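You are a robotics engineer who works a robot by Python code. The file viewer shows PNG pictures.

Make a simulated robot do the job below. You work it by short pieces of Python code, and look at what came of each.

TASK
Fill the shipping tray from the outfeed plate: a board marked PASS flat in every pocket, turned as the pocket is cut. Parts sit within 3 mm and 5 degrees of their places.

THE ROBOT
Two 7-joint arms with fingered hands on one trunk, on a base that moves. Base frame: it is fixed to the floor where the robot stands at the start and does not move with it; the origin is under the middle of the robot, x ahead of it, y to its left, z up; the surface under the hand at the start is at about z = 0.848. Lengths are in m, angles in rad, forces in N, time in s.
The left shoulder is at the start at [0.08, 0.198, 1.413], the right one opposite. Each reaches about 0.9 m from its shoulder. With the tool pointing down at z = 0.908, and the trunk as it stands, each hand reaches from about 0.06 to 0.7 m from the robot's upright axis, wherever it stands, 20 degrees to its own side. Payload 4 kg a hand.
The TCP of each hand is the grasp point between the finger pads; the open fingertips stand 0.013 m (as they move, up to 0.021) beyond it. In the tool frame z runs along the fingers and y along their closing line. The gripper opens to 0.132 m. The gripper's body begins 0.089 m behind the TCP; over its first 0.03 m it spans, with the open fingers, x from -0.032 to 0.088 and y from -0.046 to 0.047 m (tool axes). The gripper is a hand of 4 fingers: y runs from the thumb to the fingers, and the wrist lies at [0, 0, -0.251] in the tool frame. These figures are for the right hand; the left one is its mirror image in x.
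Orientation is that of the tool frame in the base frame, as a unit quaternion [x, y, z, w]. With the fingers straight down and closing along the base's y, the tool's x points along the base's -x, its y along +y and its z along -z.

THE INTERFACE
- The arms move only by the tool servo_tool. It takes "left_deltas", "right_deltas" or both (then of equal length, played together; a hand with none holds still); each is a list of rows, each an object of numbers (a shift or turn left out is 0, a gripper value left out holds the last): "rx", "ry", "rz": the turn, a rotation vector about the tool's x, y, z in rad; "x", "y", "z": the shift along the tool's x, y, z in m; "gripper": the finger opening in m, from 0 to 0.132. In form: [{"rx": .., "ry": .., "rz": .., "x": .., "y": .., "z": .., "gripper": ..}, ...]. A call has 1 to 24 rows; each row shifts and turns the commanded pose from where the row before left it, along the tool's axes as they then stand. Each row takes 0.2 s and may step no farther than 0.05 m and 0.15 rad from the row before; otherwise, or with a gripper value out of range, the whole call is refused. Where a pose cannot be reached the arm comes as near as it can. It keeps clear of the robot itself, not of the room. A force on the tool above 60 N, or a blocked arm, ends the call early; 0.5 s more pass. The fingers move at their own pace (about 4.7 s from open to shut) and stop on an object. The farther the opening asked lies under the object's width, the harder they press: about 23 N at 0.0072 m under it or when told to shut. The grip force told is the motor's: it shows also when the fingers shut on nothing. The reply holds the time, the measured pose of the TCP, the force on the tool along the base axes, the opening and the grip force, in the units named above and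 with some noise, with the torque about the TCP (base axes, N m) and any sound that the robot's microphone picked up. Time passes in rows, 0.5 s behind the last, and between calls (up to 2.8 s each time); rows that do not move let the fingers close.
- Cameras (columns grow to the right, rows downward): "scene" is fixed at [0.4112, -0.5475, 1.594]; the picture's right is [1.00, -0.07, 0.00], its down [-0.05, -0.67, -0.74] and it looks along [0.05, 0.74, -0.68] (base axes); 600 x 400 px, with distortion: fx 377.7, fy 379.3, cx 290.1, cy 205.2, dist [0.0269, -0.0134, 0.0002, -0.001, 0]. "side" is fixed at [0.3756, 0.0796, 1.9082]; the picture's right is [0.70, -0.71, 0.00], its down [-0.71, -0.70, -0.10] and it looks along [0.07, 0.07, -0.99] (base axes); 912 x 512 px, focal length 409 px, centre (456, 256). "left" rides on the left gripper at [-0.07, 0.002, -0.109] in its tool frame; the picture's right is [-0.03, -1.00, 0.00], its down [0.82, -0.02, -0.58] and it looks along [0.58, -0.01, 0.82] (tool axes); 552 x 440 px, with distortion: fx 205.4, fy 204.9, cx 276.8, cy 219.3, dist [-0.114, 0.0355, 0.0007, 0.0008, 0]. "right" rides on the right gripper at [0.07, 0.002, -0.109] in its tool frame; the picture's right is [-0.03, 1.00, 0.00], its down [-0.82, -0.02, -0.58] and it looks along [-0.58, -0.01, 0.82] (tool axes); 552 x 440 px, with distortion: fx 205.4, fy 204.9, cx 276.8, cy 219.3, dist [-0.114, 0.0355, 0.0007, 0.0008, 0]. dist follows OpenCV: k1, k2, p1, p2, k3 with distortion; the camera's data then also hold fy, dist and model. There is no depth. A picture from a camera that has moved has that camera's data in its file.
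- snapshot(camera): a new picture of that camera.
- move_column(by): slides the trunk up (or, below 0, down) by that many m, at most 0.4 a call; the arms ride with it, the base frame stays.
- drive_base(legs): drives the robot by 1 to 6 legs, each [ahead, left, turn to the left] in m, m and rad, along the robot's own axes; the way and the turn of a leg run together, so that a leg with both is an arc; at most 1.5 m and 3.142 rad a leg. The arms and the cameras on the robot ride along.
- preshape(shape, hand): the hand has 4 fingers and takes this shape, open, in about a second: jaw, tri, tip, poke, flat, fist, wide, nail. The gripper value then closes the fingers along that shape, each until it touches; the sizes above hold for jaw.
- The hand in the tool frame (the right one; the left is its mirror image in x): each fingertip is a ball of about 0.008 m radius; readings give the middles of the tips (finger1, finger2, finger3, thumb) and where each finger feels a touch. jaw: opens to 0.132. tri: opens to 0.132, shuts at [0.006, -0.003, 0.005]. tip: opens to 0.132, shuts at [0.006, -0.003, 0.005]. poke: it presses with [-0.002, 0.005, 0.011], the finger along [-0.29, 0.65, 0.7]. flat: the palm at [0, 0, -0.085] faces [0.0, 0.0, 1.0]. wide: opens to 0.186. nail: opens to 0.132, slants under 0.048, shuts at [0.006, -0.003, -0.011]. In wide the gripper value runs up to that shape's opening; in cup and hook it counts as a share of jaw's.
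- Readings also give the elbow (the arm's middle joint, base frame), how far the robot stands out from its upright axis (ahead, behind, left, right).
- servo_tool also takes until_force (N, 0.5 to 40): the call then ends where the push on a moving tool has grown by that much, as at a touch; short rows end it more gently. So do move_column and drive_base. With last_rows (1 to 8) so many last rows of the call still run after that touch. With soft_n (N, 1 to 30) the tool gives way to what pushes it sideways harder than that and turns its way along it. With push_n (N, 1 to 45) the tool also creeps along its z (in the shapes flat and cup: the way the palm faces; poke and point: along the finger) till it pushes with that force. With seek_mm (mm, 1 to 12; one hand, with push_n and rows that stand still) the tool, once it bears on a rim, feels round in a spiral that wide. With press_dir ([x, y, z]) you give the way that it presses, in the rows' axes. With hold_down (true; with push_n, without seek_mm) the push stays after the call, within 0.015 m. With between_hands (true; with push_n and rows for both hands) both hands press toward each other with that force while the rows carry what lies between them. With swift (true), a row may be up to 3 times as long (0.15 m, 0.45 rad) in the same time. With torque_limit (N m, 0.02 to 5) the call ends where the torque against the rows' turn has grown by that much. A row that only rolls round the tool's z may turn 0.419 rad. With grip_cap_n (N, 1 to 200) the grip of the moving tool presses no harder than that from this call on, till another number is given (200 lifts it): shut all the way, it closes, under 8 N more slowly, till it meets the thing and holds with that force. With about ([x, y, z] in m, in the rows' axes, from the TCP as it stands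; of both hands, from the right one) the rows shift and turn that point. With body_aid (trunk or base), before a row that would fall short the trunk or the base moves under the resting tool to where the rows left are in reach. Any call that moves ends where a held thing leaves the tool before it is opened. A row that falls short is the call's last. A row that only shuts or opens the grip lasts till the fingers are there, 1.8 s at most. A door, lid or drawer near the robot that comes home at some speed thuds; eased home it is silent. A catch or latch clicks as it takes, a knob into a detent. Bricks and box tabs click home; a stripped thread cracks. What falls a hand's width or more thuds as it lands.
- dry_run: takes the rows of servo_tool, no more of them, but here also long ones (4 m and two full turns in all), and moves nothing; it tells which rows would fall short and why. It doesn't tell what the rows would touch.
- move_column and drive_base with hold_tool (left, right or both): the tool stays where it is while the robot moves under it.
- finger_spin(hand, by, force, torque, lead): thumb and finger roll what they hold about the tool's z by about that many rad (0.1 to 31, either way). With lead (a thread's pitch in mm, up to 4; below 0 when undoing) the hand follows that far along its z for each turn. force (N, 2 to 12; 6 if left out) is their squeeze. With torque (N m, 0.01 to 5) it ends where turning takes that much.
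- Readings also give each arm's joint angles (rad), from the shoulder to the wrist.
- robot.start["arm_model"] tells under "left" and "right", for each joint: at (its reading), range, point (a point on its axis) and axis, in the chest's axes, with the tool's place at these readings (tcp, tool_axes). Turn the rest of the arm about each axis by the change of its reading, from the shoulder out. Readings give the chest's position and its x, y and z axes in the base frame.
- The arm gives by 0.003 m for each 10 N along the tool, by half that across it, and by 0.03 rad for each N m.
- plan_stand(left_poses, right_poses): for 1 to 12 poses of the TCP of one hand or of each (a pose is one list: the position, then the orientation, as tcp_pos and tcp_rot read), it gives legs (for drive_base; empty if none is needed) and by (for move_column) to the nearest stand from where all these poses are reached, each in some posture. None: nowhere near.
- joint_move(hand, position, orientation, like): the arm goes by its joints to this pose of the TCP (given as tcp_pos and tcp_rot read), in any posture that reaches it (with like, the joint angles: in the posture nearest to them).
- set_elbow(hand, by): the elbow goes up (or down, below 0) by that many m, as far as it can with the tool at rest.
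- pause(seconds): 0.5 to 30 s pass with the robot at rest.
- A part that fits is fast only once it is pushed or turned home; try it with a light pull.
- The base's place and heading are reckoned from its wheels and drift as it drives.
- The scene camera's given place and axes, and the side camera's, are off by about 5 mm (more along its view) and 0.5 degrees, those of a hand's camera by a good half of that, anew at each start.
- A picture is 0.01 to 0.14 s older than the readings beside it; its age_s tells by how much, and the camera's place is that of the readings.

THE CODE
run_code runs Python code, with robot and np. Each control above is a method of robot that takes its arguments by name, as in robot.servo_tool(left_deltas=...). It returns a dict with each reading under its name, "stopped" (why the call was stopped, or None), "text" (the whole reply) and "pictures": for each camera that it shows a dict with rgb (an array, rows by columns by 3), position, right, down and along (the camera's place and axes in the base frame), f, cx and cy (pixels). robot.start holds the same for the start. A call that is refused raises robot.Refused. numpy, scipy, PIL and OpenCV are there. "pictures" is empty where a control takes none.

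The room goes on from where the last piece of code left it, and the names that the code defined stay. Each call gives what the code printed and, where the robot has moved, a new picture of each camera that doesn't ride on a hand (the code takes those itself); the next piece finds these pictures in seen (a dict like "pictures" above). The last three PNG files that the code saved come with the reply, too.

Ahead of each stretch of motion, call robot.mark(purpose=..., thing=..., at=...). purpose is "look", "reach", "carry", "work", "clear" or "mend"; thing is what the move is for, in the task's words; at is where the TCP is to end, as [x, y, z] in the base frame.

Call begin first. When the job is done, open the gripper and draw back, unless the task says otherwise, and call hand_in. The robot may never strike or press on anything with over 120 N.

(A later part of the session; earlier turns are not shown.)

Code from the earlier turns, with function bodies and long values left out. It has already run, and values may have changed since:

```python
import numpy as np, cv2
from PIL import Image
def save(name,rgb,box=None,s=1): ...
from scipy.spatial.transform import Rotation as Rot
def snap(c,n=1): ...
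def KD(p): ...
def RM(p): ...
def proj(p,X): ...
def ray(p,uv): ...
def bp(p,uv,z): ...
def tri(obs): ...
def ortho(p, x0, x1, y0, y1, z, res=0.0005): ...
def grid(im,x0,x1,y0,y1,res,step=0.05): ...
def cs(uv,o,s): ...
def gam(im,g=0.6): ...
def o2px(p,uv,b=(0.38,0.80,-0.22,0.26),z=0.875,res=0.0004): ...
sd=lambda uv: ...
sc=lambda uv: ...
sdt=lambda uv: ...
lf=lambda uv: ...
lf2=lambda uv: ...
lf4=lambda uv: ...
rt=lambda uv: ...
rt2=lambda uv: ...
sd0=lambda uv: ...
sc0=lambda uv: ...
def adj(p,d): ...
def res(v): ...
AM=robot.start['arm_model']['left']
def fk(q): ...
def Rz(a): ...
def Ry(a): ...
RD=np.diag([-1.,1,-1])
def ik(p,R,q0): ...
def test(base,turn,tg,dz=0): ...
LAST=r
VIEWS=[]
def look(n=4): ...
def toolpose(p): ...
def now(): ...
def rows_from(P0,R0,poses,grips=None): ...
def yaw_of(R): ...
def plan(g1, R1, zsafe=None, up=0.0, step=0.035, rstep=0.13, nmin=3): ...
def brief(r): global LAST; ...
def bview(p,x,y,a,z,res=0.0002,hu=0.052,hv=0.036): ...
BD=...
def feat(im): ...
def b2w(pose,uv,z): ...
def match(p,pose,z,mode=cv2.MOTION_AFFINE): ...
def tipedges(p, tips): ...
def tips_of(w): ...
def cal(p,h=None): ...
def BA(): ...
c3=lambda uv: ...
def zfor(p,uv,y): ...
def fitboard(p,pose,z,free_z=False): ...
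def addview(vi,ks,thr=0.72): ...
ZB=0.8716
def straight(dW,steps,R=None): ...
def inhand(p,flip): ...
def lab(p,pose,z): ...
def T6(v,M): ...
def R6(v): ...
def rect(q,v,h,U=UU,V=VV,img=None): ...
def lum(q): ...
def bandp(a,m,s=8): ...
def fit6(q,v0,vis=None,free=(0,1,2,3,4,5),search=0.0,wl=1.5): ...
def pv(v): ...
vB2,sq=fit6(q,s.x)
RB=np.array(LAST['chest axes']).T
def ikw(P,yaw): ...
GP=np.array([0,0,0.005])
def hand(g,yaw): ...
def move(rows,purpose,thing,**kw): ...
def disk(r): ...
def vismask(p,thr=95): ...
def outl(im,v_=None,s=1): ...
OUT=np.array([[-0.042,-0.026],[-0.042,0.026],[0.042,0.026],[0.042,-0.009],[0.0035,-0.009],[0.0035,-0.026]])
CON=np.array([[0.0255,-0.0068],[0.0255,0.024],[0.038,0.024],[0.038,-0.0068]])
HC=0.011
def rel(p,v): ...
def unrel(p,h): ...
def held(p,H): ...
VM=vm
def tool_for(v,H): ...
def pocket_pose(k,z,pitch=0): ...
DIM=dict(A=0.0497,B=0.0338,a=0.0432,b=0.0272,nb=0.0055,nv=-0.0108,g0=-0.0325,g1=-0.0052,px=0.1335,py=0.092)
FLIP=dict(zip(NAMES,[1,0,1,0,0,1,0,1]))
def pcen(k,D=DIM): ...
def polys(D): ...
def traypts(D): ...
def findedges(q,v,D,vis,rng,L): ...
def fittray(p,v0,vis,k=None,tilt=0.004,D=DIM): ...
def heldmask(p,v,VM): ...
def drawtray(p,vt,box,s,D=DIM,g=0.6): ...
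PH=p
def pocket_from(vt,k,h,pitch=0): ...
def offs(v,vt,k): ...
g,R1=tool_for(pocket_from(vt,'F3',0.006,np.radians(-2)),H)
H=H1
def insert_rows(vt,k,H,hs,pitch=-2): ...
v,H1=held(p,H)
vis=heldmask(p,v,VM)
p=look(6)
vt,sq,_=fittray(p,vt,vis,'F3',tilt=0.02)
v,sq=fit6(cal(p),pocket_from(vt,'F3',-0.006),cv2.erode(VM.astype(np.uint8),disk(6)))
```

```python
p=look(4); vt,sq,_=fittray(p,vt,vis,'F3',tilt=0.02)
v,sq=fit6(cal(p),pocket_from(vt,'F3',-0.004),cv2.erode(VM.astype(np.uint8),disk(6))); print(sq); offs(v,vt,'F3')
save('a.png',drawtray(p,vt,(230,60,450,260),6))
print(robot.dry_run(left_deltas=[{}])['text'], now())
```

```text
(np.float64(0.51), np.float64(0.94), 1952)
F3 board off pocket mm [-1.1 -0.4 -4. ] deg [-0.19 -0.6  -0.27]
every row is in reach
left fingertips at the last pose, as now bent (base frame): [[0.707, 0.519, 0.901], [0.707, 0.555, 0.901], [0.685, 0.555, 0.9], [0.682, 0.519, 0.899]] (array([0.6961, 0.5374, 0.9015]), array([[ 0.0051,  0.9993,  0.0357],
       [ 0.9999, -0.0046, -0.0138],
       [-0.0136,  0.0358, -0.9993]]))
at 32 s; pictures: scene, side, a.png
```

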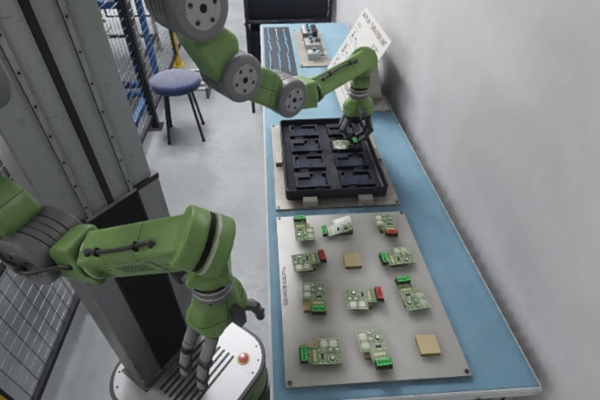

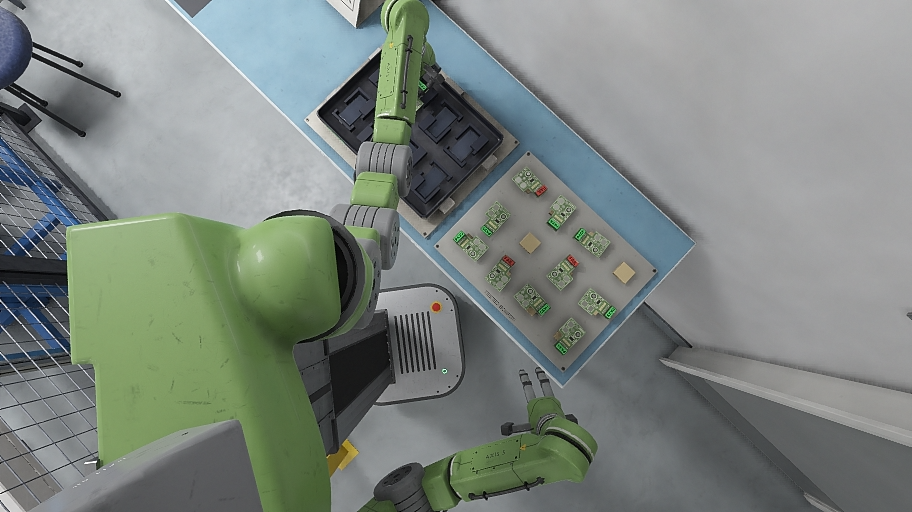

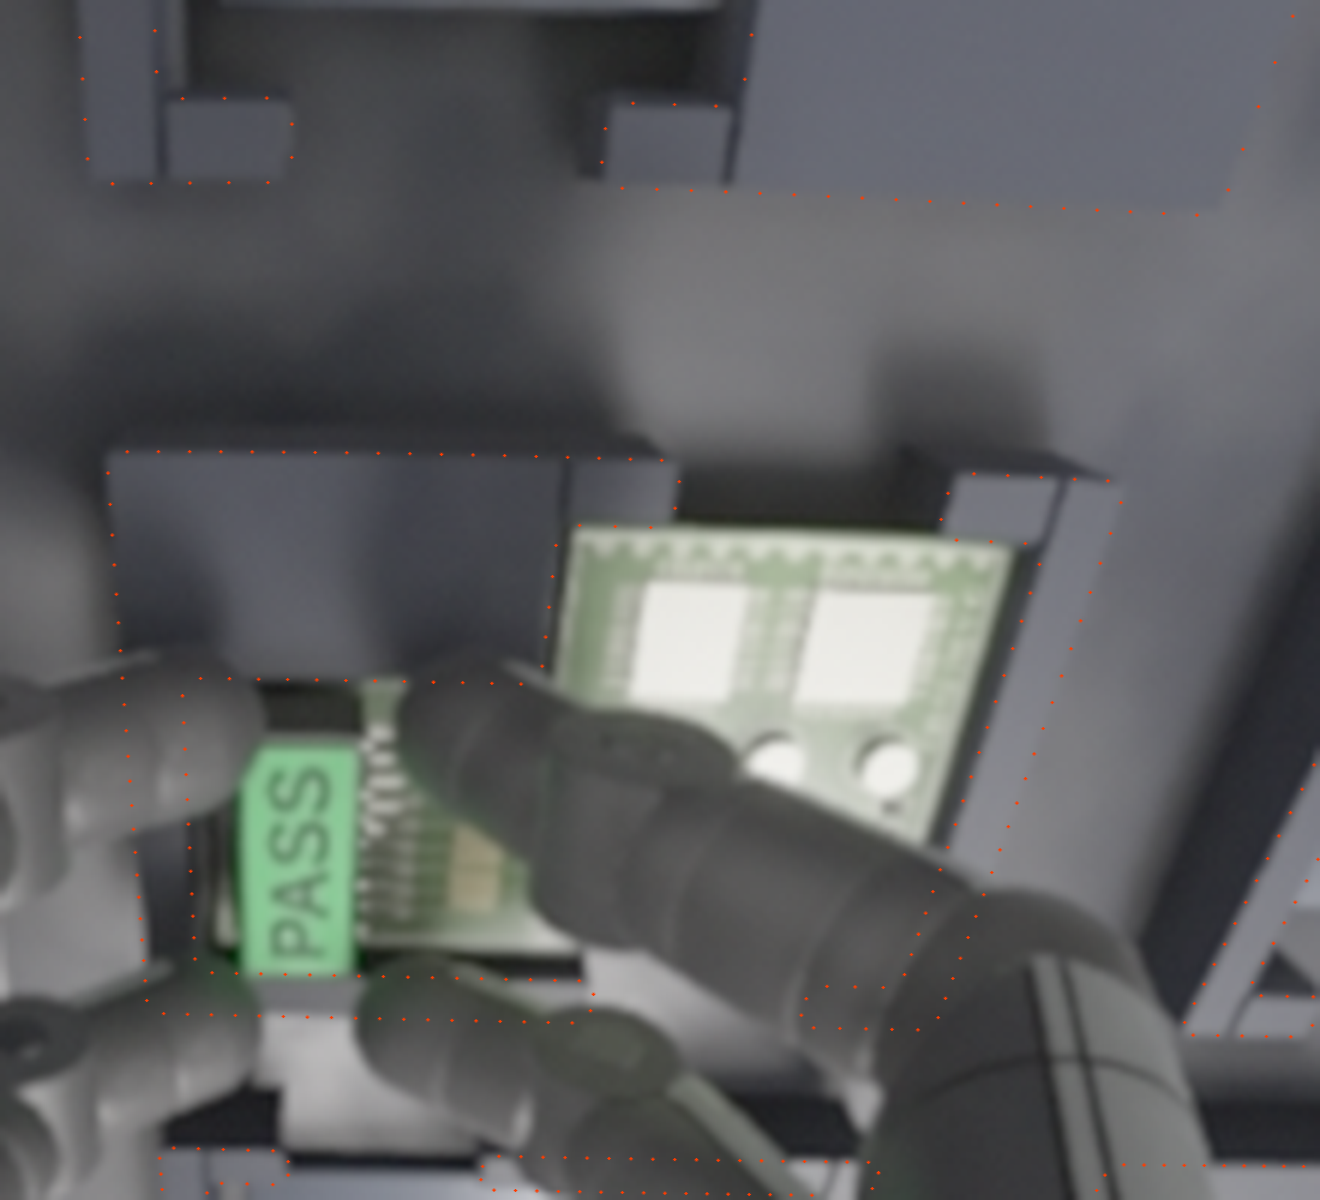

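```python
VTG=vt.copy(); GC=np.array([0.0314,0.0082,0.0108])
def goto_board(k,side,v0=None,zsafe=0.95,hover=0.018):
    v0=np.r_[BD[k][:2],ZB,BD[k][2],0,0] if v0 is None else v0
    g=T6(v0,GC+[0,0,hover]); R1=R6(v0)@Rz(side*np.pi/2)@RD
    rows=plan(g,R1,zsafe=zsafe,up=0.008); rows[0]['gripper']=0.028
    print(len(rows),'rows'); move(rows,"reach","board marked PASS"); return v0
v0=goto_board('B1',-1)
p=look(); q=cal(p); vm=vismask(p); save('a.png',gam(p['rgb'],0.8),None,2)
v_,sq=fit6(q,v0,vm,(0,1,2,3),search=0.0045); print(pv(v_),sq)
save('b.png',np.hstack([outl(rect(q,v_,0),s=2),outl(rect(q,v_,HC),s=2)]))
save('c.png',gam(snap('scene',6)['rgb'],0.8),(270,110,400,205),8)
```

```text
16 rows
time_s: 35.4
left_tcp_pos: [0.5483, 0.2865, 0.9506]
left_tcp_rot: [0.216, 0.976, 0.012, 0.005]
left_wrist_force: [0.3, -0.1, 0.6]
left_ft_torque: [-0.01, -0.01, -0.01]
left_width: 0.0286
left_grip_force: 0.0
left_fingertips: [[-0.0178, 0.0222, 0.0055], [0.0183, 0.0213, 0.0051], [0.018, -0.0223, 0.0052], [-0.0179, -0.0216, 0.0047]]
left_joint angles: [0.911, -0.768, 1.115, 1.534, 0.867, -2.365, 1.756]
left joints allow a turn about the tool's z of: [5.061, -0.873]
chest position: [0.0928, 0.1015, 1.4097]
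stops so far: 1
stopped in row 13 (left hand): the arm was blocked (arm near the robot's body); the commanded pose is now the measured one
pinch [0.5456 0.2863 0.9457] yaw -24.96 tilt/roll [ 1.4647 -0.2134 -0.0027] stopped stopped in row 13 (left hand): the arm was blocked (arm near the robot's body); the commanded pose is now the measured one
[0.4917 0.1563 0.8726] [90.79  0.    0.  ] (np.float64(0.71), np.float64(0.91), 11517)
at 35 s; pictures: scene, side, a.png, b.png, c.png
```

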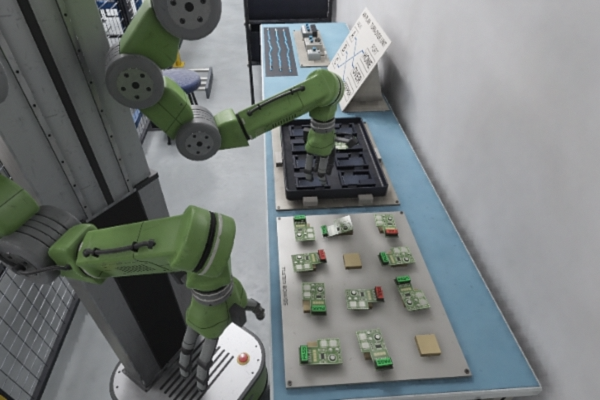

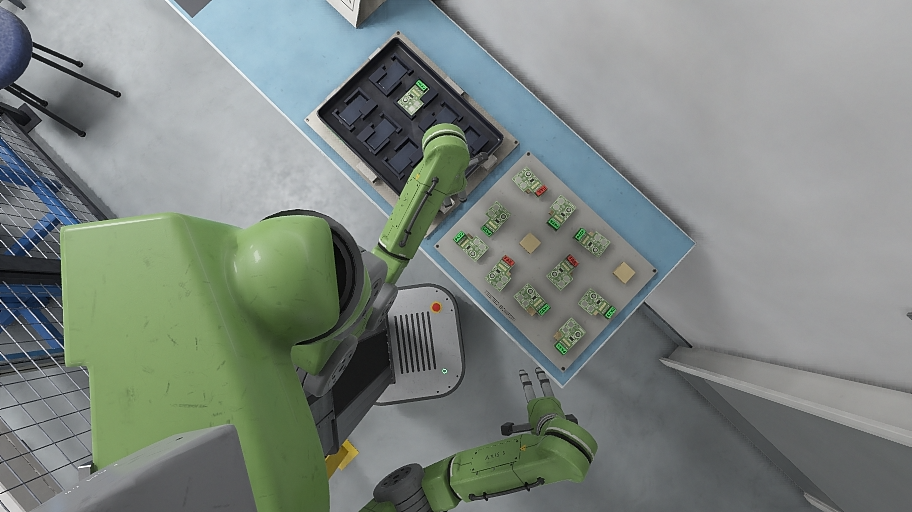

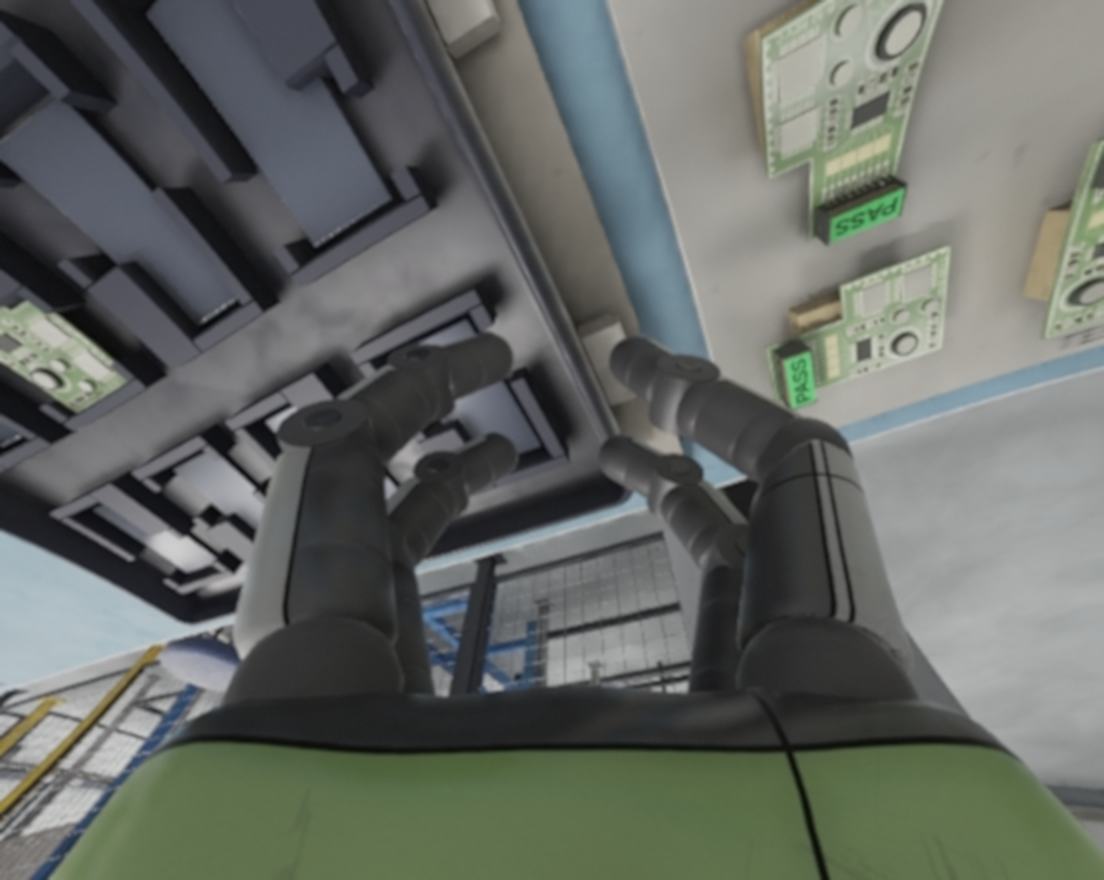

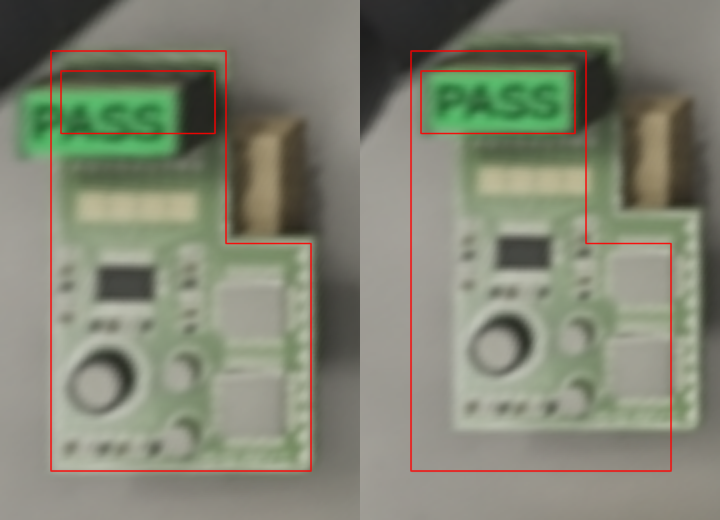

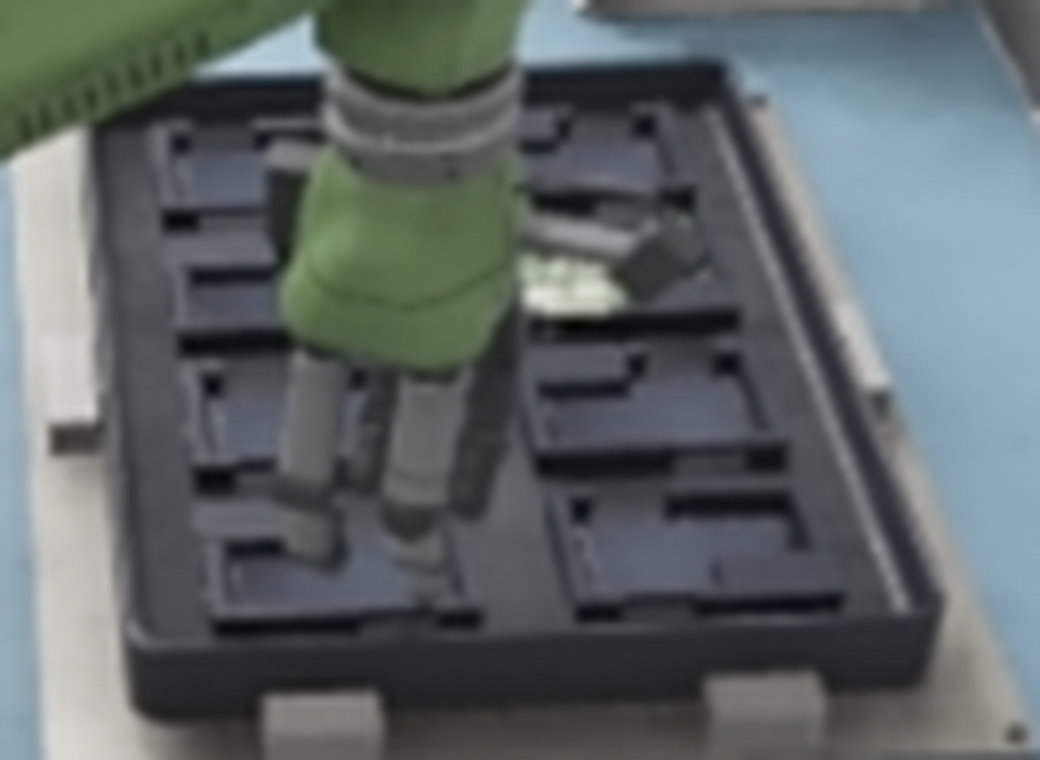

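```python
qj=np.array(LAST['left_joint angles']); print(fk(qj)[2])
BD['B1']=[0.4917,0.1560,np.radians(91)]; v0=np.r_[BD['B1'][:2],ZB,BD['B1'][2],0,0]
g=T6(v0,GC+[0,0,0.018]); R1=R6(v0)@Rz(-np.pi/2)@RD
def plan_pts(ctrl,R1,n):
    P0,R0=now(); C=np.array([P0+R0@GP]+list(ctrl)); m=len(C)-1
    from scipy.special import comb
    y0,y1=yaw_of(R0),yaw_of(R1); A0=Rz(-y0)@R0; w=Rot.from_matrix(Rz(-y1)@R1@A0.T).as_rotvec()
    wt=np.ones(n); wt[:2]=[.4,.8]; wt[-2:]=[.8,.4]; poses=[]
    for t in np.cumsum(wt)/wt.sum():
        G=sum(comb(m,i)*t**i*(1-t)**(m-i)*C[i] for i in range(m+1)); s=min(1,t*1.15)
        R=Rz(y0+(y1-y0)*s)@Rot.from_rotvec(w*s).as_matrix()@A0; poses.append((G-R@GP,R))
    return rows_from(P0,R0,poses),poses
rows,poses=plan_pts([(0.535,0.20,0.94),(g[0],g[1],0.93),g],R1,9)
print(robot.dry_run(left_deltas=rows)['text'])
CH=np.array(LAST['chest position'])
for P,R in poses:
    qj,e=ik(RB.T@(P-CH),RB.T@R,qj); print(qj.round(2),fk(qj)[2][2:4].round(3).tolist())
vB2b,sq=fit6(q,vB2,vm); print(pv(vB2),pv(vB2b),sq)
```

```text
[[ 0.0783  0.1972  0.1003]
 [ 0.0784  0.1972  0.0003]
 [ 0.007   0.1051 -0.1206]
 [ 0.063   0.177  -0.2662]
 [ 0.1267  0.2591 -0.2706]
 [ 0.2479  0.4153 -0.2071]
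 [ 0.2478  0.4172 -0.2771]]
every row is in reach
left fingertips at the last pose, as now bent (base frame): [[0.502, 0.21, 0.9], [0.466, 0.21, 0.9], [0.467, 0.166, 0.9], [0.503, 0.166, 0.9]]
[ 0.87 -0.79  1.13  1.54  0.86 -2.36  1.82] [[0.001, 0.106, -0.118], [0.059, 0.174, -0.265]]
[ 0.79 -0.84  1.14  1.55  0.85 -2.33  1.95] [[-0.01, 0.109, -0.112], [0.05, 0.169, -0.262]]
[ 0.7  -0.89  1.15  1.57  0.83 -2.3   2.08] [[-0.021, 0.113, -0.105], [0.038, 0.163, -0.259]]
[ 0.64 -0.94  1.15  1.6   0.81 -2.27  2.19] [[-0.03, 0.116, -0.099], [0.027, 0.158, -0.256]]
[ 0.6  -0.98  1.14  1.62  0.79 -2.23  2.28] [[-0.037, 0.119, -0.094], [0.015, 0.154, -0.254]]
[ 0.56 -1.01  1.12  1.64  0.76 -2.19  2.36] [[-0.041, 0.121, -0.09], [0.006, 0.151, -0.252]]
[ 0.55 -1.02  1.1   1.65  0.74 -2.14  2.42] [[-0.044, 0.122, -0.087], [-0.002, 0.148, -0.252]]
[ 0.54 -1.02  1.08  1.65  0.72 -2.11  2.42] [[-0.044, 0.123, -0.087], [-0.005, 0.147, -0.253]]
[ 0.54 -1.01  1.07  1.64  0.71 -2.09  2.41] [[-0.044, 0.124, -0.088], [-0.005, 0.147, -0.254]]
[0.578  0.1572 0.8697] [181.96  18.77   0.5 ] [0.5764 0.1569 0.8688] [181.83  17.65   1.26] (np.float64(0.65), np.float64(0.93), 9927)
at 35 s; pictures: scene, side
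```

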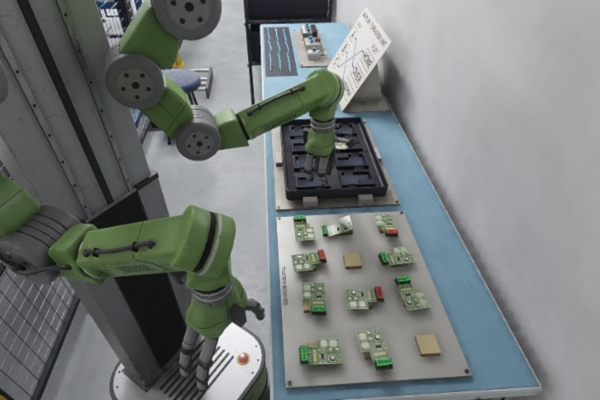

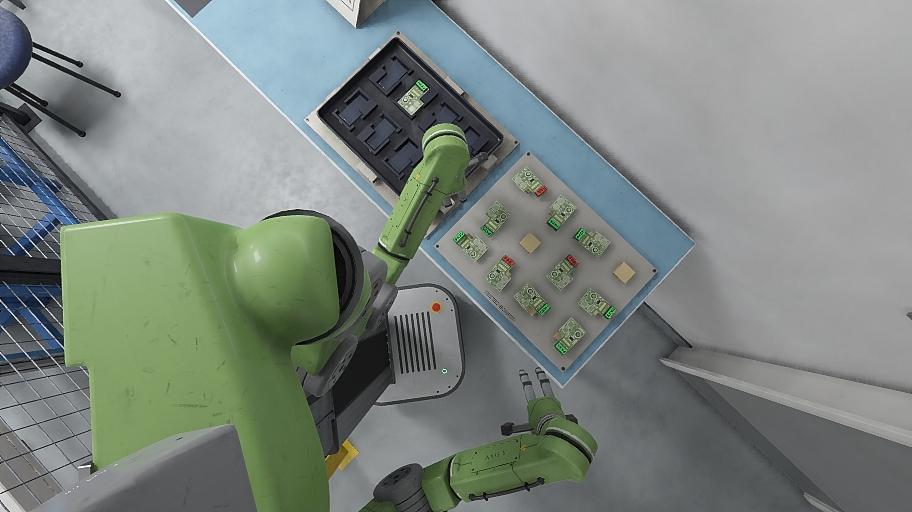

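```python
r=move(rows,"reach","board marked PASS")
p=look(); q=cal(p); vm=vismask(p); save('a.png',gam(p['rgb'],0.8),None,2)
v_,sq=fit6(q,v0,vm,(0,1,2,3),search=0.003); print(pv(v_),sq)
save('b.png',np.hstack([outl(rect(q,v_,0),s=2),outl(rect(q,v_,HC),s=2)]))
```

```text
time_s: 37.1
left_tcp_pos: [0.5433, 0.2679, 0.9513]
left_tcp_rot: [0.194, 0.981, 0.014, 0.005]
left_wrist_force: [0.9, 0.3, 0.2]
left_ft_torque: [-0.02, -0.02, -0.01]
left_width: 0.0286
left_grip_force: 0.0
left_fingertips: [[-0.0178, 0.0222, 0.0055], [0.0183, 0.0213, 0.0051], [0.018, -0.0223, 0.0052], [-0.0179, -0.0216, 0.0047]]
left_joint angles: [0.845, -0.796, 1.117, 1.559, 0.862, -2.365, 1.866]
left joints allow a turn about the tool's z of: [5.236, 0.0]
the left upper arm leant on something, up to 101 N
chest position: [0.0917, 0.1018, 1.4092]
hardest press of base, trunk or arm so far: 101 N
stops so far: 2
stopped in row 3 (right hand): the arm was blocked; the commanded pose is now the measured one
pinch [0.542  0.2671 0.9453] yaw -22.40 tilt/roll [ 1.6076 -0.2085 -0.0029] stopped stopped in row 3 (right hand): the arm was blocked; the commanded pose is now the measured one
[0.4918 0.1557 0.8733] [90.74  0.    0.  ] (np.float64(0.74), np.float64(0.88), 11451)
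at 37 s; hardest press of base, trunk or arm so far: 101 N; pictures: scene, side, a.png, b.png
```

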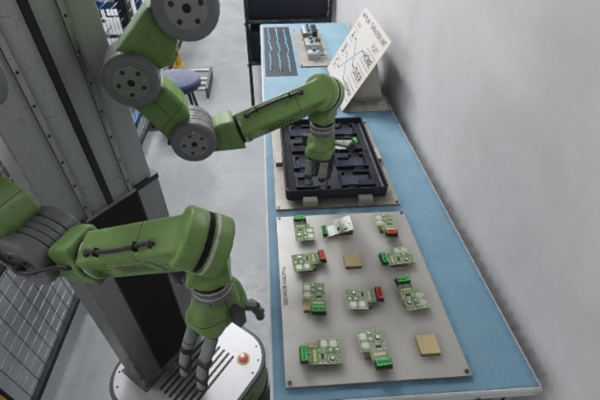

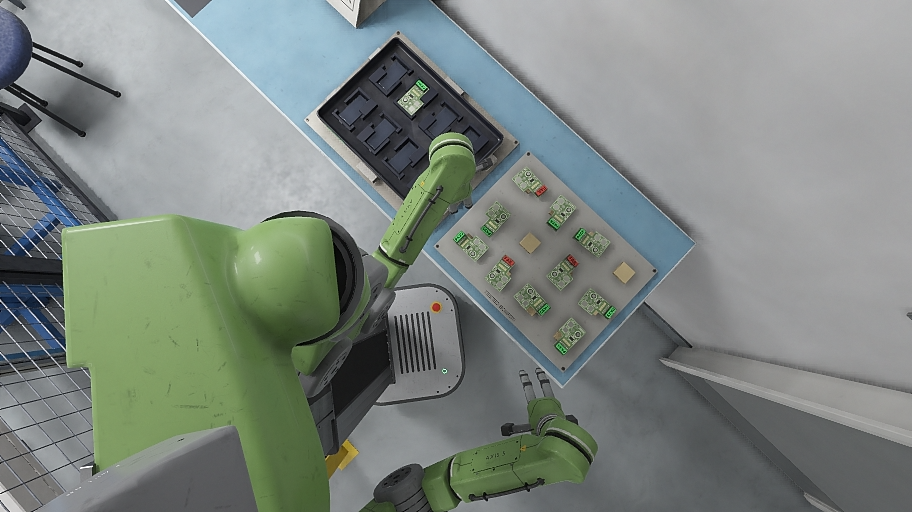

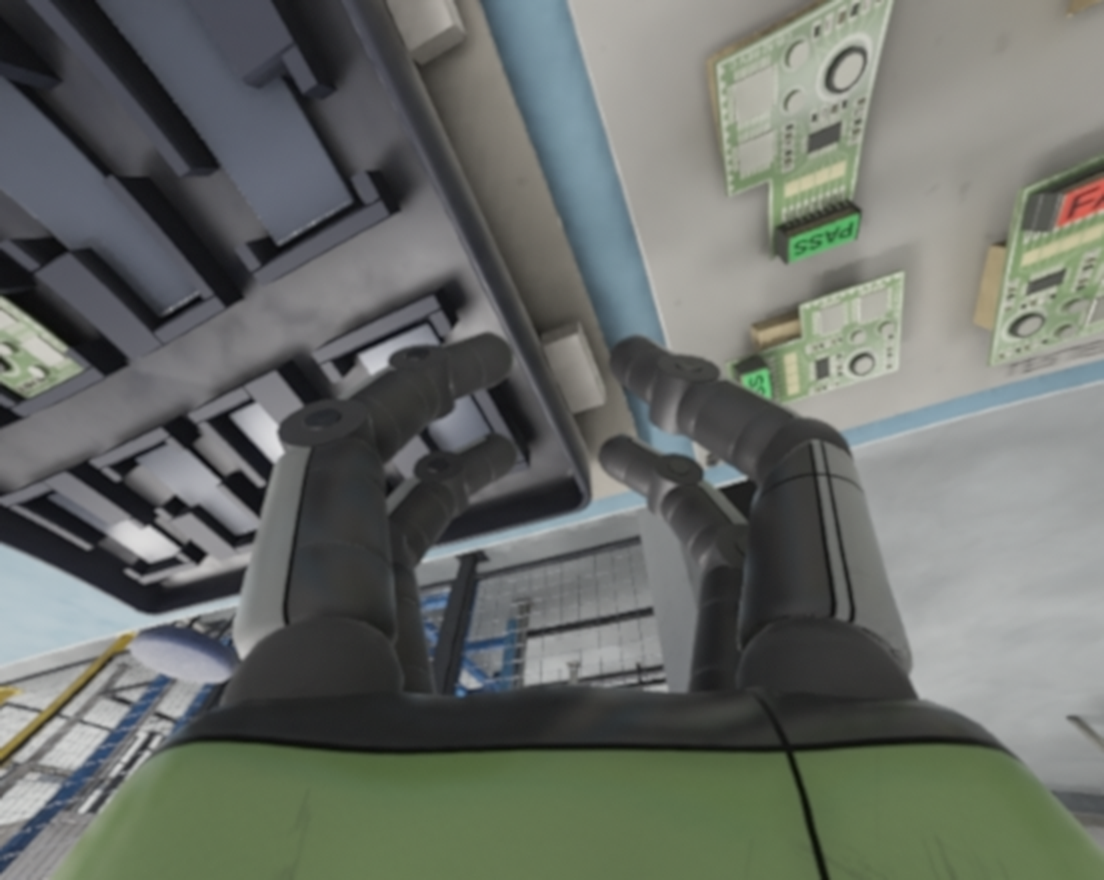

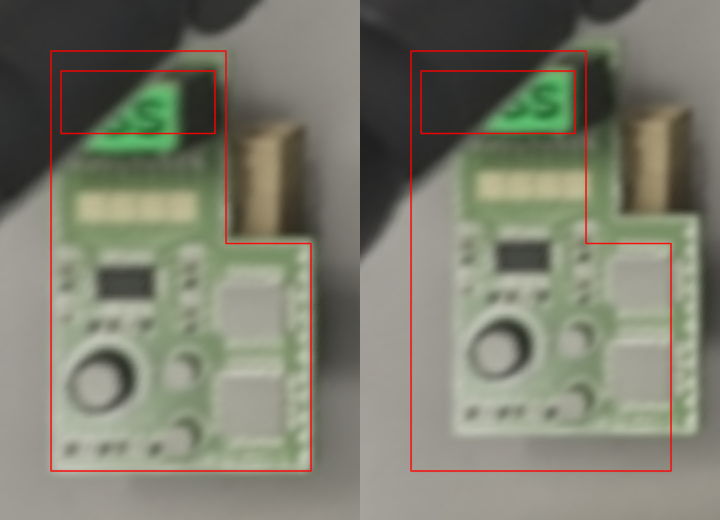

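```python
def shoulder():
    return np.array(LAST['chest position'])+np.array(LAST['chest axes']).T@np.array(AM['point'][1])
P,R=now(); d=P-shoulder(); d[2]=0; d/=np.linalg.norm(d); print(d)
r=move(straight(d*0.05,[4,10,18,18]),"mend","left arm")
print(fk(np.array(LAST['left_joint angles']))[2][2:4], r['right_tcp_pos'], r['right_joint angles'])
```

```text
[0.9787 0.2051 0.    ]
time_s: 38.3
left_tcp_pos: [0.5925, 0.2793, 0.9496]
left_tcp_rot: [0.195, 0.981, 0.013, 0.003]
left_wrist_force: [-0.8, 0.3, 0.0]
left_ft_torque: [-0.01, 0.04, -0.02]
left_width: 0.0286
left_grip_force: 0.0
left_fingertips: [[-0.0178, 0.0222, 0.0055], [0.0183, 0.0213, 0.0051], [0.018, -0.0223, 0.0052], [-0.0179, -0.0216, 0.0047]]
left_joint angles: [0.85, -0.611, 1.127, 1.367, 0.871, -2.377, 1.869]
left joints allow a turn about the tool's z of: [5.236, -1.222]
the left upper arm leant on something, up to 52 N
chest position: [0.0933, 0.1013, 1.4094]
hardest press of base, trunk or arm so far: 101 N
stops so far: 2
pinch [0.5906 0.2787 0.9448] yaw -22.40 tilt/roll [ 1.5971 -0.0115 -0.0002] stopped None
[[ 0.015   0.1249 -0.1373]
 [ 0.0905  0.2107 -0.2655]] [0.3249, -0.2076, 0.9873] [-0.305, -0.6, 1.096, 1.522, 1.977, 2.717, 0.712]
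at 38 s; hardest press of base, trunk or arm so far: 101 N; pictures: scene, side
```

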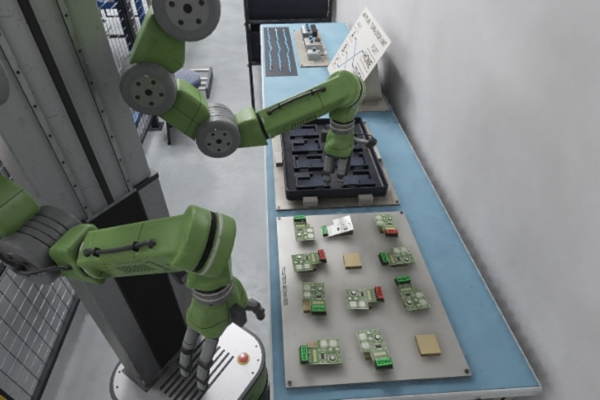

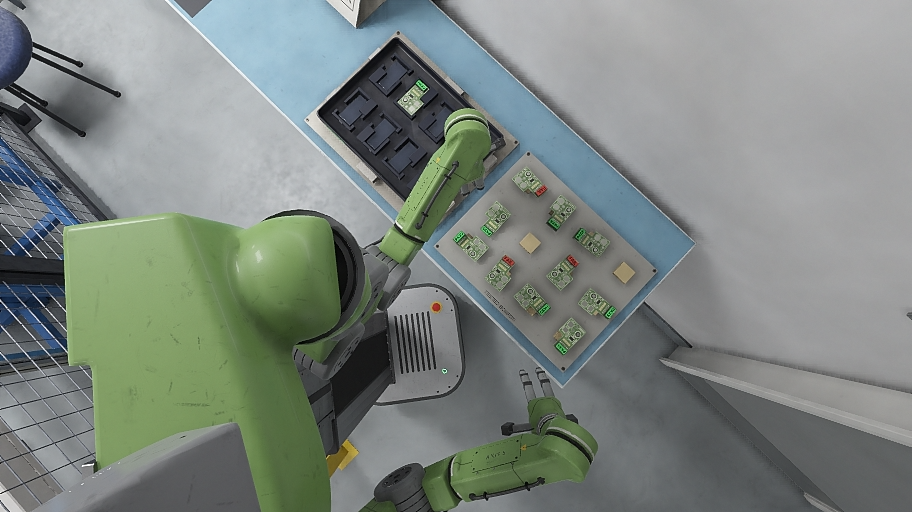

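```python
RMIN=0.34
def move(rows,purpose,thing,**kw):
    P,R=now(); S=shoulder(); wr=lambda P,R:np.linalg.norm((P-0.251*R[:,2]-S)[:2]); r0=wr(P,R); rs=[]
    for w in rows:
        P=P+R@np.array([w.get(k,0) for k in 'xyz']); R=R@Rot.from_rotvec([w.get(k,0) for k in('rx','ry','rz')]).as_matrix(); rs.append(wr(P,R))
    if min(rs)<min(r0-0.002,RMIN): raise RuntimeError('wrist too near the shoulder %s'%np.round(rs,3))
    t=robot.dry_run(left_deltas=rows)['text']
    if not t.startswith('every row is in reach'): print(t); raise RuntimeError('not in reach')
    robot.mark(purpose=purpose,thing=thing,at=[round(float(x),4) for x in P])
    r=robot.servo_tool(left_deltas=rows,**kw); brief(r)
    if 'leant' in r['text'] or (r['stopped'] and 'as much as was asked' not in r['stopped']): raise RuntimeError('unexpected stop or contact')
    return r
def brief(r):
    global LAST; LAST=r
    print('\n'.join(l for l in r['text'].split('\n') if not l.startswith(('right_','stands','chest','robot x','trunk','left_shape','left_elbow','left_tcp','left_ft','left joints allow','stops so','hardest'))))
    P,R=now(); print('pinch',P+R@GP,'yaw %.2f'%np.degrees(yaw_of(R)),'tilt',np.degrees(Rot.from_matrix(Rz(-yaw_of(R))@R@RD.T).as_rotvec()).round(2),'\n')
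def see_board(v0,free=(0,1,2,3)):
    p=look(); q=cal(p); vm=vismask(p)
    v_,sq=fit6(q,v0,vm,free,search=0.003); print('board',pv(v_),sq,'grasp',T6(v_,GC))
    a=np.array(Image.fromarray(gam(p['rgb'],0.8).astype(np.uint8)).crop((80,40,480,340)).resize((693,520),Image.LANCZOS))
    save('a.png',np.hstack([a,outl(rect(q,v_,0),s=2),outl(rect(q,v_,HC),s=2)])); return v_
BD['B4']=[0.708,0.0495,np.radians(184.9)]; v0=np.r_[BD['B4'][:2],ZB,BD['B4'][2],0,0]
g=T6(v0,GC+[0,0,0.018]); R1=R6(v0)@Rz(np.pi/2)@RD
rows,poses=plan_pts([(0.66,0.24,0.945),(g[0],g[1],0.94),g],R1,13)
move(rows,"reach","board marked PASS"); vb=see_board(v0)
```

```text
time_s: 41.4
left_wrist_force: [0.3, 0.0, -0.4]
left_width: 0.0286
left_grip_force: 0.1
left_fingertips: [[-0.0178, 0.0222, 0.0055], [0.0183, 0.0213, 0.0051], [0.018, -0.0223, 0.0052], [-0.0179, -0.0216, 0.0047]]
left_joint angles: [0.25, -0.059, 0.798, 1.016, 0.754, -2.175, 1.253]
pinch [0.6788 0.0389 0.899 ] yaw -84.75 tilt [0.35 0.1  0.  ] 

board [0.7078 0.0509 0.8716] [184.59   0.     0.  ] (np.float64(0.84), np.float64(0.95), 3435) grasp [0.6772 0.0403 0.8824]
at 41 s; hardest press of base, trunk or arm so far: 101 N; pictures: scene, side, a.png
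```

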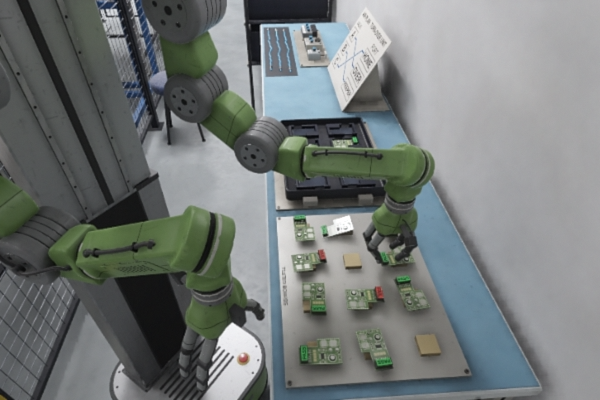

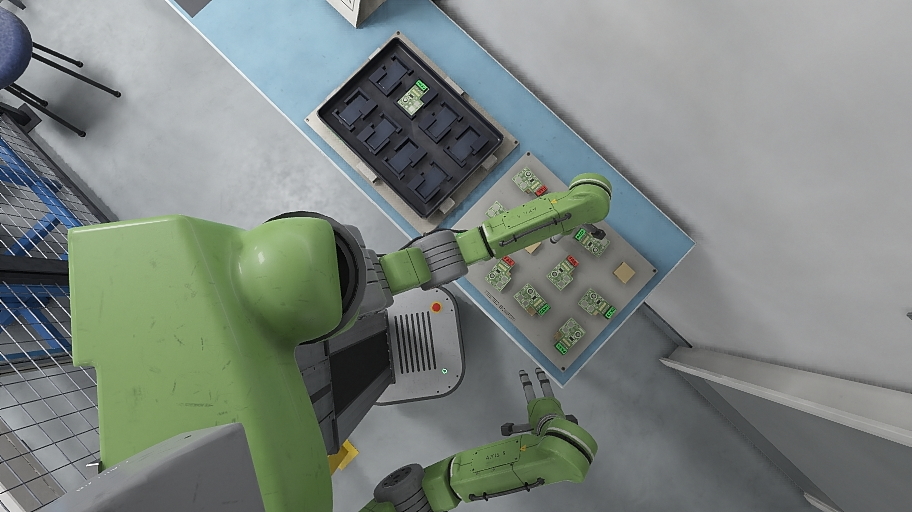

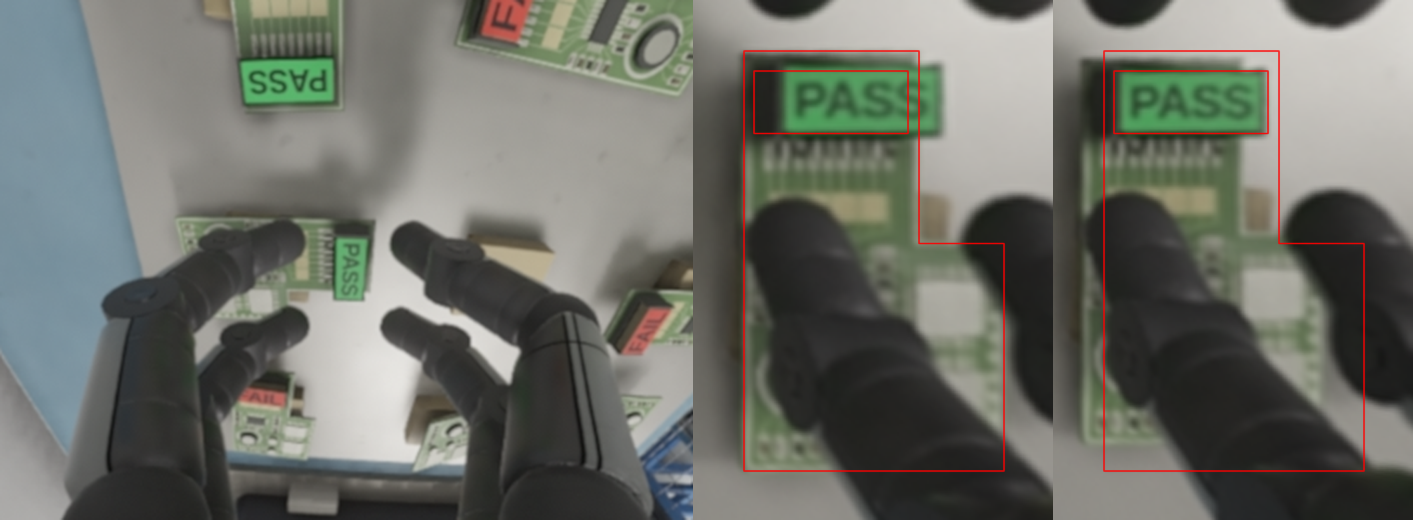

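```python
def grasp(vb,side,close=True):
    global VM,H
    P0,R0=now(); R1=R6(vb)@Rz(side*np.pi/2)@RD; gc=np.array([0.0314,0.0086+side*0.0005,0.0108])
    h0=(R6(vb).T@(P0+R0@GP-vb[:3]))[2]-gc[2]
    poses=[(T6(vb,gc+[0,0,h])-R1@GP,R1) for h in [h0-0.004,(h0-0.001)/2,0.003,0.001,-0.0005,-0.0017,-0.0028]]
    r=move(rows_from(P0,R0,poses),"reach","board marked PASS",until_force=1.5)
    p=look(3); v,sq=fit6(cal(p),vb,vismask(p),(0,1,2,3),search=0.0015); P,R=toolpose(p); d=R6(v).T@(P+R@GP-v[:3]); print('down',pv(v),sq,'pinch in board',d)
    save('b.png',gam(p['rgb'],0.7),(130,120,430,290),4)
    if abs(d[0]-gc[0])>0.003 or abs(d[1]-gc[1])>0.0015 or d[2]>0.0125 or not close: raise RuntimeError('check before closing')
    return close_on(v)
def close_on(v):
    global VM,H
    r=move([{'gripper':0.0},{},{}],"reach","board marked PASS",grip_cap_n=8)
    p=look(); VM=vismask(p); v,H=held(p,rel(p,v)); save('b.png',gam(p['rgb'],0.7)*(0.7+0.3*VM[...,None]),(130,120,430,290),4)
    return v
v=grasp(vb,1)
```

```text
time_s: 43.2
left_wrist_force: [0.1, 0.4, 0.5]
left_width: 0.0288
left_grip_force: 0.1
left_fingertips: [[-0.0178, 0.0222, 0.0055], [0.0183, 0.0213, 0.0051], [0.018, -0.0223, 0.0052], [-0.0179, -0.0216, 0.0047]]
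left_joint angles: [0.255, -0.044, 0.756, 1.0, 0.735, -2.121, 1.201]
stopped in row 7 (left hand): the force on the tool changed by as much as was asked; the commanded pose now lies on the row's line, as far along as the tool got
pinch [0.6774 0.0371 0.8836] yaw -85.73 tilt [-0.27 -0.36  0.  ] 

down [0.7075 0.0495 0.8721] [184.38   0.     0.  ] (np.float64(0.74), np.float64(0.96), 2163) pinch in board [0.0309 0.0101 0.0115]
time_s: 45.2
left_wrist_force: [0.2, 0.5, 0.5]
left_mean force: [-0.01, 0.03, 0.01]
left_width: 0.0094
left_grip_force: 5.5
left_fingertips: [[-0.0178, 0.0111, 0.0037], [0.0185, 0.0123, 0.0042], [0.0179, -0.0118, 0.0046], [-0.0193, -0.0114, 0.0044]]
left_touch: [[-0.0147, 0.0062, 0.0039], [0.0159, 0.0084, 0.0044], [0.0165, -0.0064, 0.0053], [-0.0139, -0.0077, 0.0047]]
left_joint angles: [0.255, -0.044, 0.756, 1.0, 0.735, -2.121, 1.201]
pinch [0.6774 0.0371 0.8837] yaw -85.73 tilt [-0.28 -0.37  0.  ] 

held [0.7085 0.0482 0.8725] [-178.45    0.07    1.33] (np.float64(0.56), np.float64(0.93), 1817) pinch in board [0.0313 0.0105 0.011 ]
at 45 s; hardest press of base, trunk or arm so far: 101 N; pictures: scene, side, b.png
```

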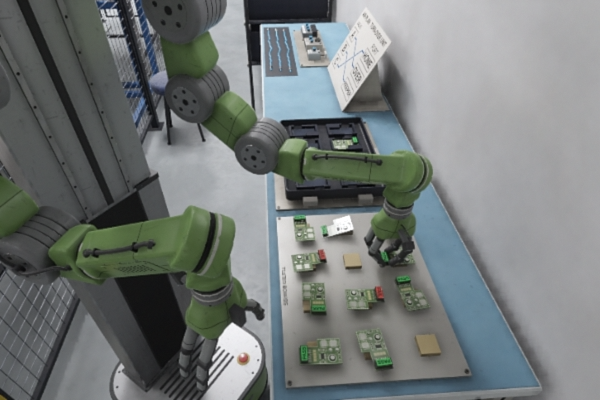

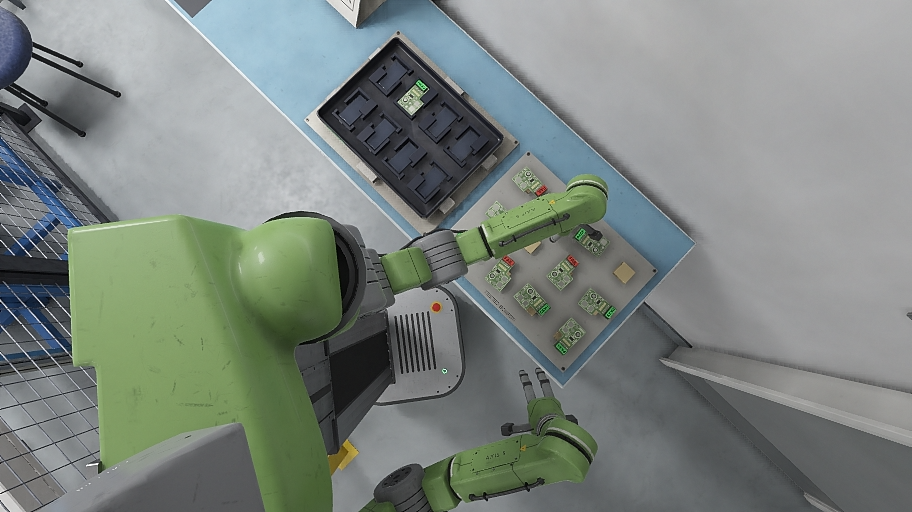

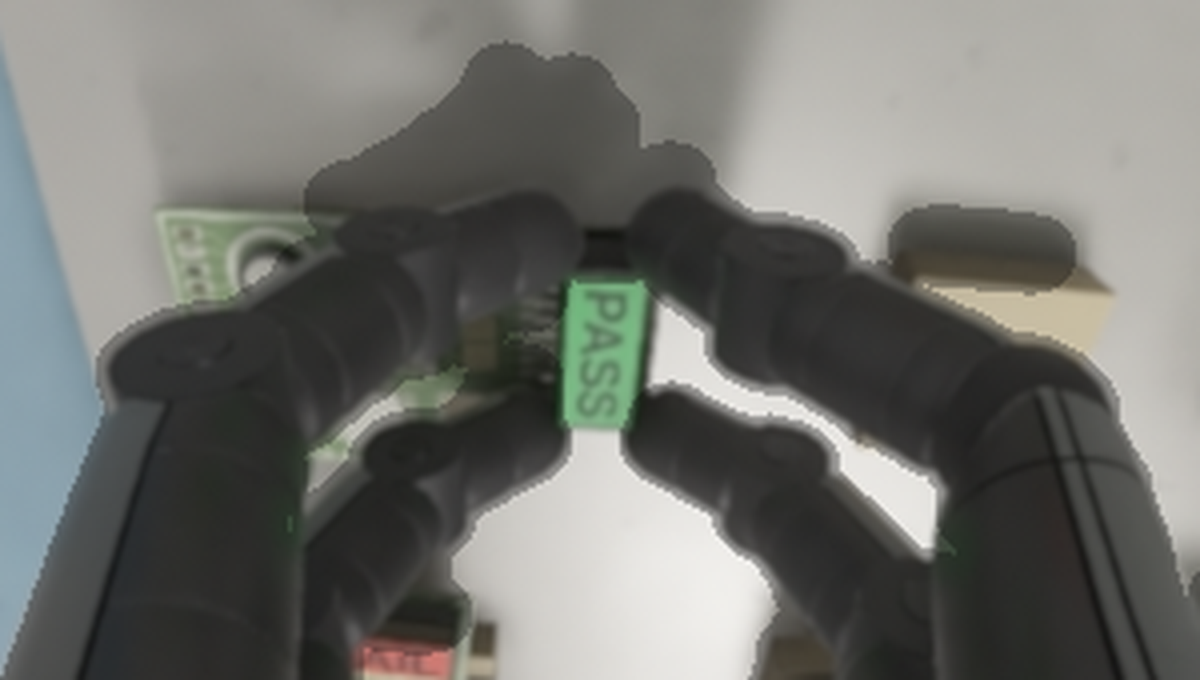

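```python
def close_fit(p,v):
    global VM,H
    VM=vismask(p,62)|VM0
    q=cal(p); v=v.copy(); v[4:6]=vb[4:6]; v,sq=fit6(q,v,VM,(0,1,2,3)); H=rel(p,v); P,R=toolpose(p)
    print('closed',pv(v),sq,'pinch in board',R6(v).T@(P+R@GP-v[:3])); return v
iv=[i for i,x in enumerate(VIEWS) if x is PH][0]
VM0=cv2.erode(vismask(VIEWS[iv-1]).astype(np.uint8),disk(1))>0
def held(p,H,free=(0,1,2,3,4)):
    q=cal(p); v,sq=fit6(q,unrel(p,H),VM,free); P,R=toolpose(p)
    print('held',pv(v),sq,'pinch in board',R6(v).T@(P+R@GP-v[:3])); return v,rel(p,v)
p=look(); VM=vismask(p)|VM0
def close_fit(p,v):
    global VM,H
    VM=vismask(p)|VM0
    q=cal(p); v=v.copy(); v[4:6]=vb[4:6]; v,sq=fit6(q,v,VM,(0,1,2,3)); H=rel(p,v); P,R=toolpose(p)
    print('closed',pv(v),sq,'pinch in board',R6(v).T@(P+R@GP-v[:3])); return v
v=close_fit(p,v)
def drawall(p,vt,v,box=(130,60,450,270),s=4):
    im=drawtray(p,vt,box,s); q=cal(p)
    for pl,h in [(OUT+[-0.0004,0],0),(CON,HC)]:
        pts=np.vstack([np.linspace(pl[i],pl[(i+1)%len(pl)],8) for i in range(len(pl))])
        uv=(proj(q,T6(v,np.c_[pts,np.full(len(pts),h)]))-box[:2]+0.5)*s-0.5
        cv2.polylines(im,[np.round(uv*16).astype(np.int32)],True,(255,255,0),1,cv2.LINE_AA,4)
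    return im
def measure(k,name='a.png'):
    global H,vt,v,p
    p=look(6); v,H=held(p,H); vis=heldmask(p,v,VM); vt,sq,_=fittray(p,vt,vis,k,tilt=0.02); print('tray',pv(vt),sq); d=offs(v,vt,k)
    save(name,drawall(p,vt,v)); return d
def carry(k,zsafe=0.96):
    global vt
    vt=VTG.copy(); g,R1=tool_for(pocket_from(vt,k,0.009,np.radians(-1.2)),H)
    rows=plan(g,R1,zsafe=zsafe,up=0.012,step=0.04); print(len(rows),'rows')
    move(rows,"carry","board marked PASS"); return measure(k)
carry('F4')
```

```text
closed [0.7085 0.0484 0.8725] [-178.62    0.      0.  ] (np.float64(0.66), np.float64(0.93), 2632) pinch in board [0.0314 0.0106 0.0112]
18 rows
time_s: 49.3
left_wrist_force: [0.4, 0.4, -0.5]
left_width: 0.0091
left_grip_force: 8.1
left_fingertips: [[-0.018, 0.0059, 0.0035], [0.0183, 0.0116, 0.005], [0.0179, -0.0118, 0.0046], [-0.018, -0.0081, 0.0026]]
left_touch: [[-0.0148, 0.0006, 0.0028], [0.0145, 0.0083, 0.0045], [0.0173, -0.0064, 0.0056], [-0.014, -0.0072, 0.0052]]
left_joint angles: [1.491, 0.515, 0.374, 0.747, 0.67, -2.033, -0.094]
pinch [0.632  0.6114 0.9107] yaw -86.31 tilt [-1.43 -0.61  0.01] 

held [0.6624 0.6247 0.8959] [-186.34    8.7     0.3 ] (np.float64(-0.06), np.float64(0.72), 2651) pinch in board [0.0262 0.0166 0.0189]
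tray [0.5982 0.4819 0.8883] [ 0.49  0.11 -0.41] (381, 0.26)
F4 board off pocket mm [ 1.2 -4.2  8.7] deg [-6.9   8.77 -0.12]
at 49 s; hardest press of base, trunk or arm so far: 101 N; pictures: scene, side, a.png
```

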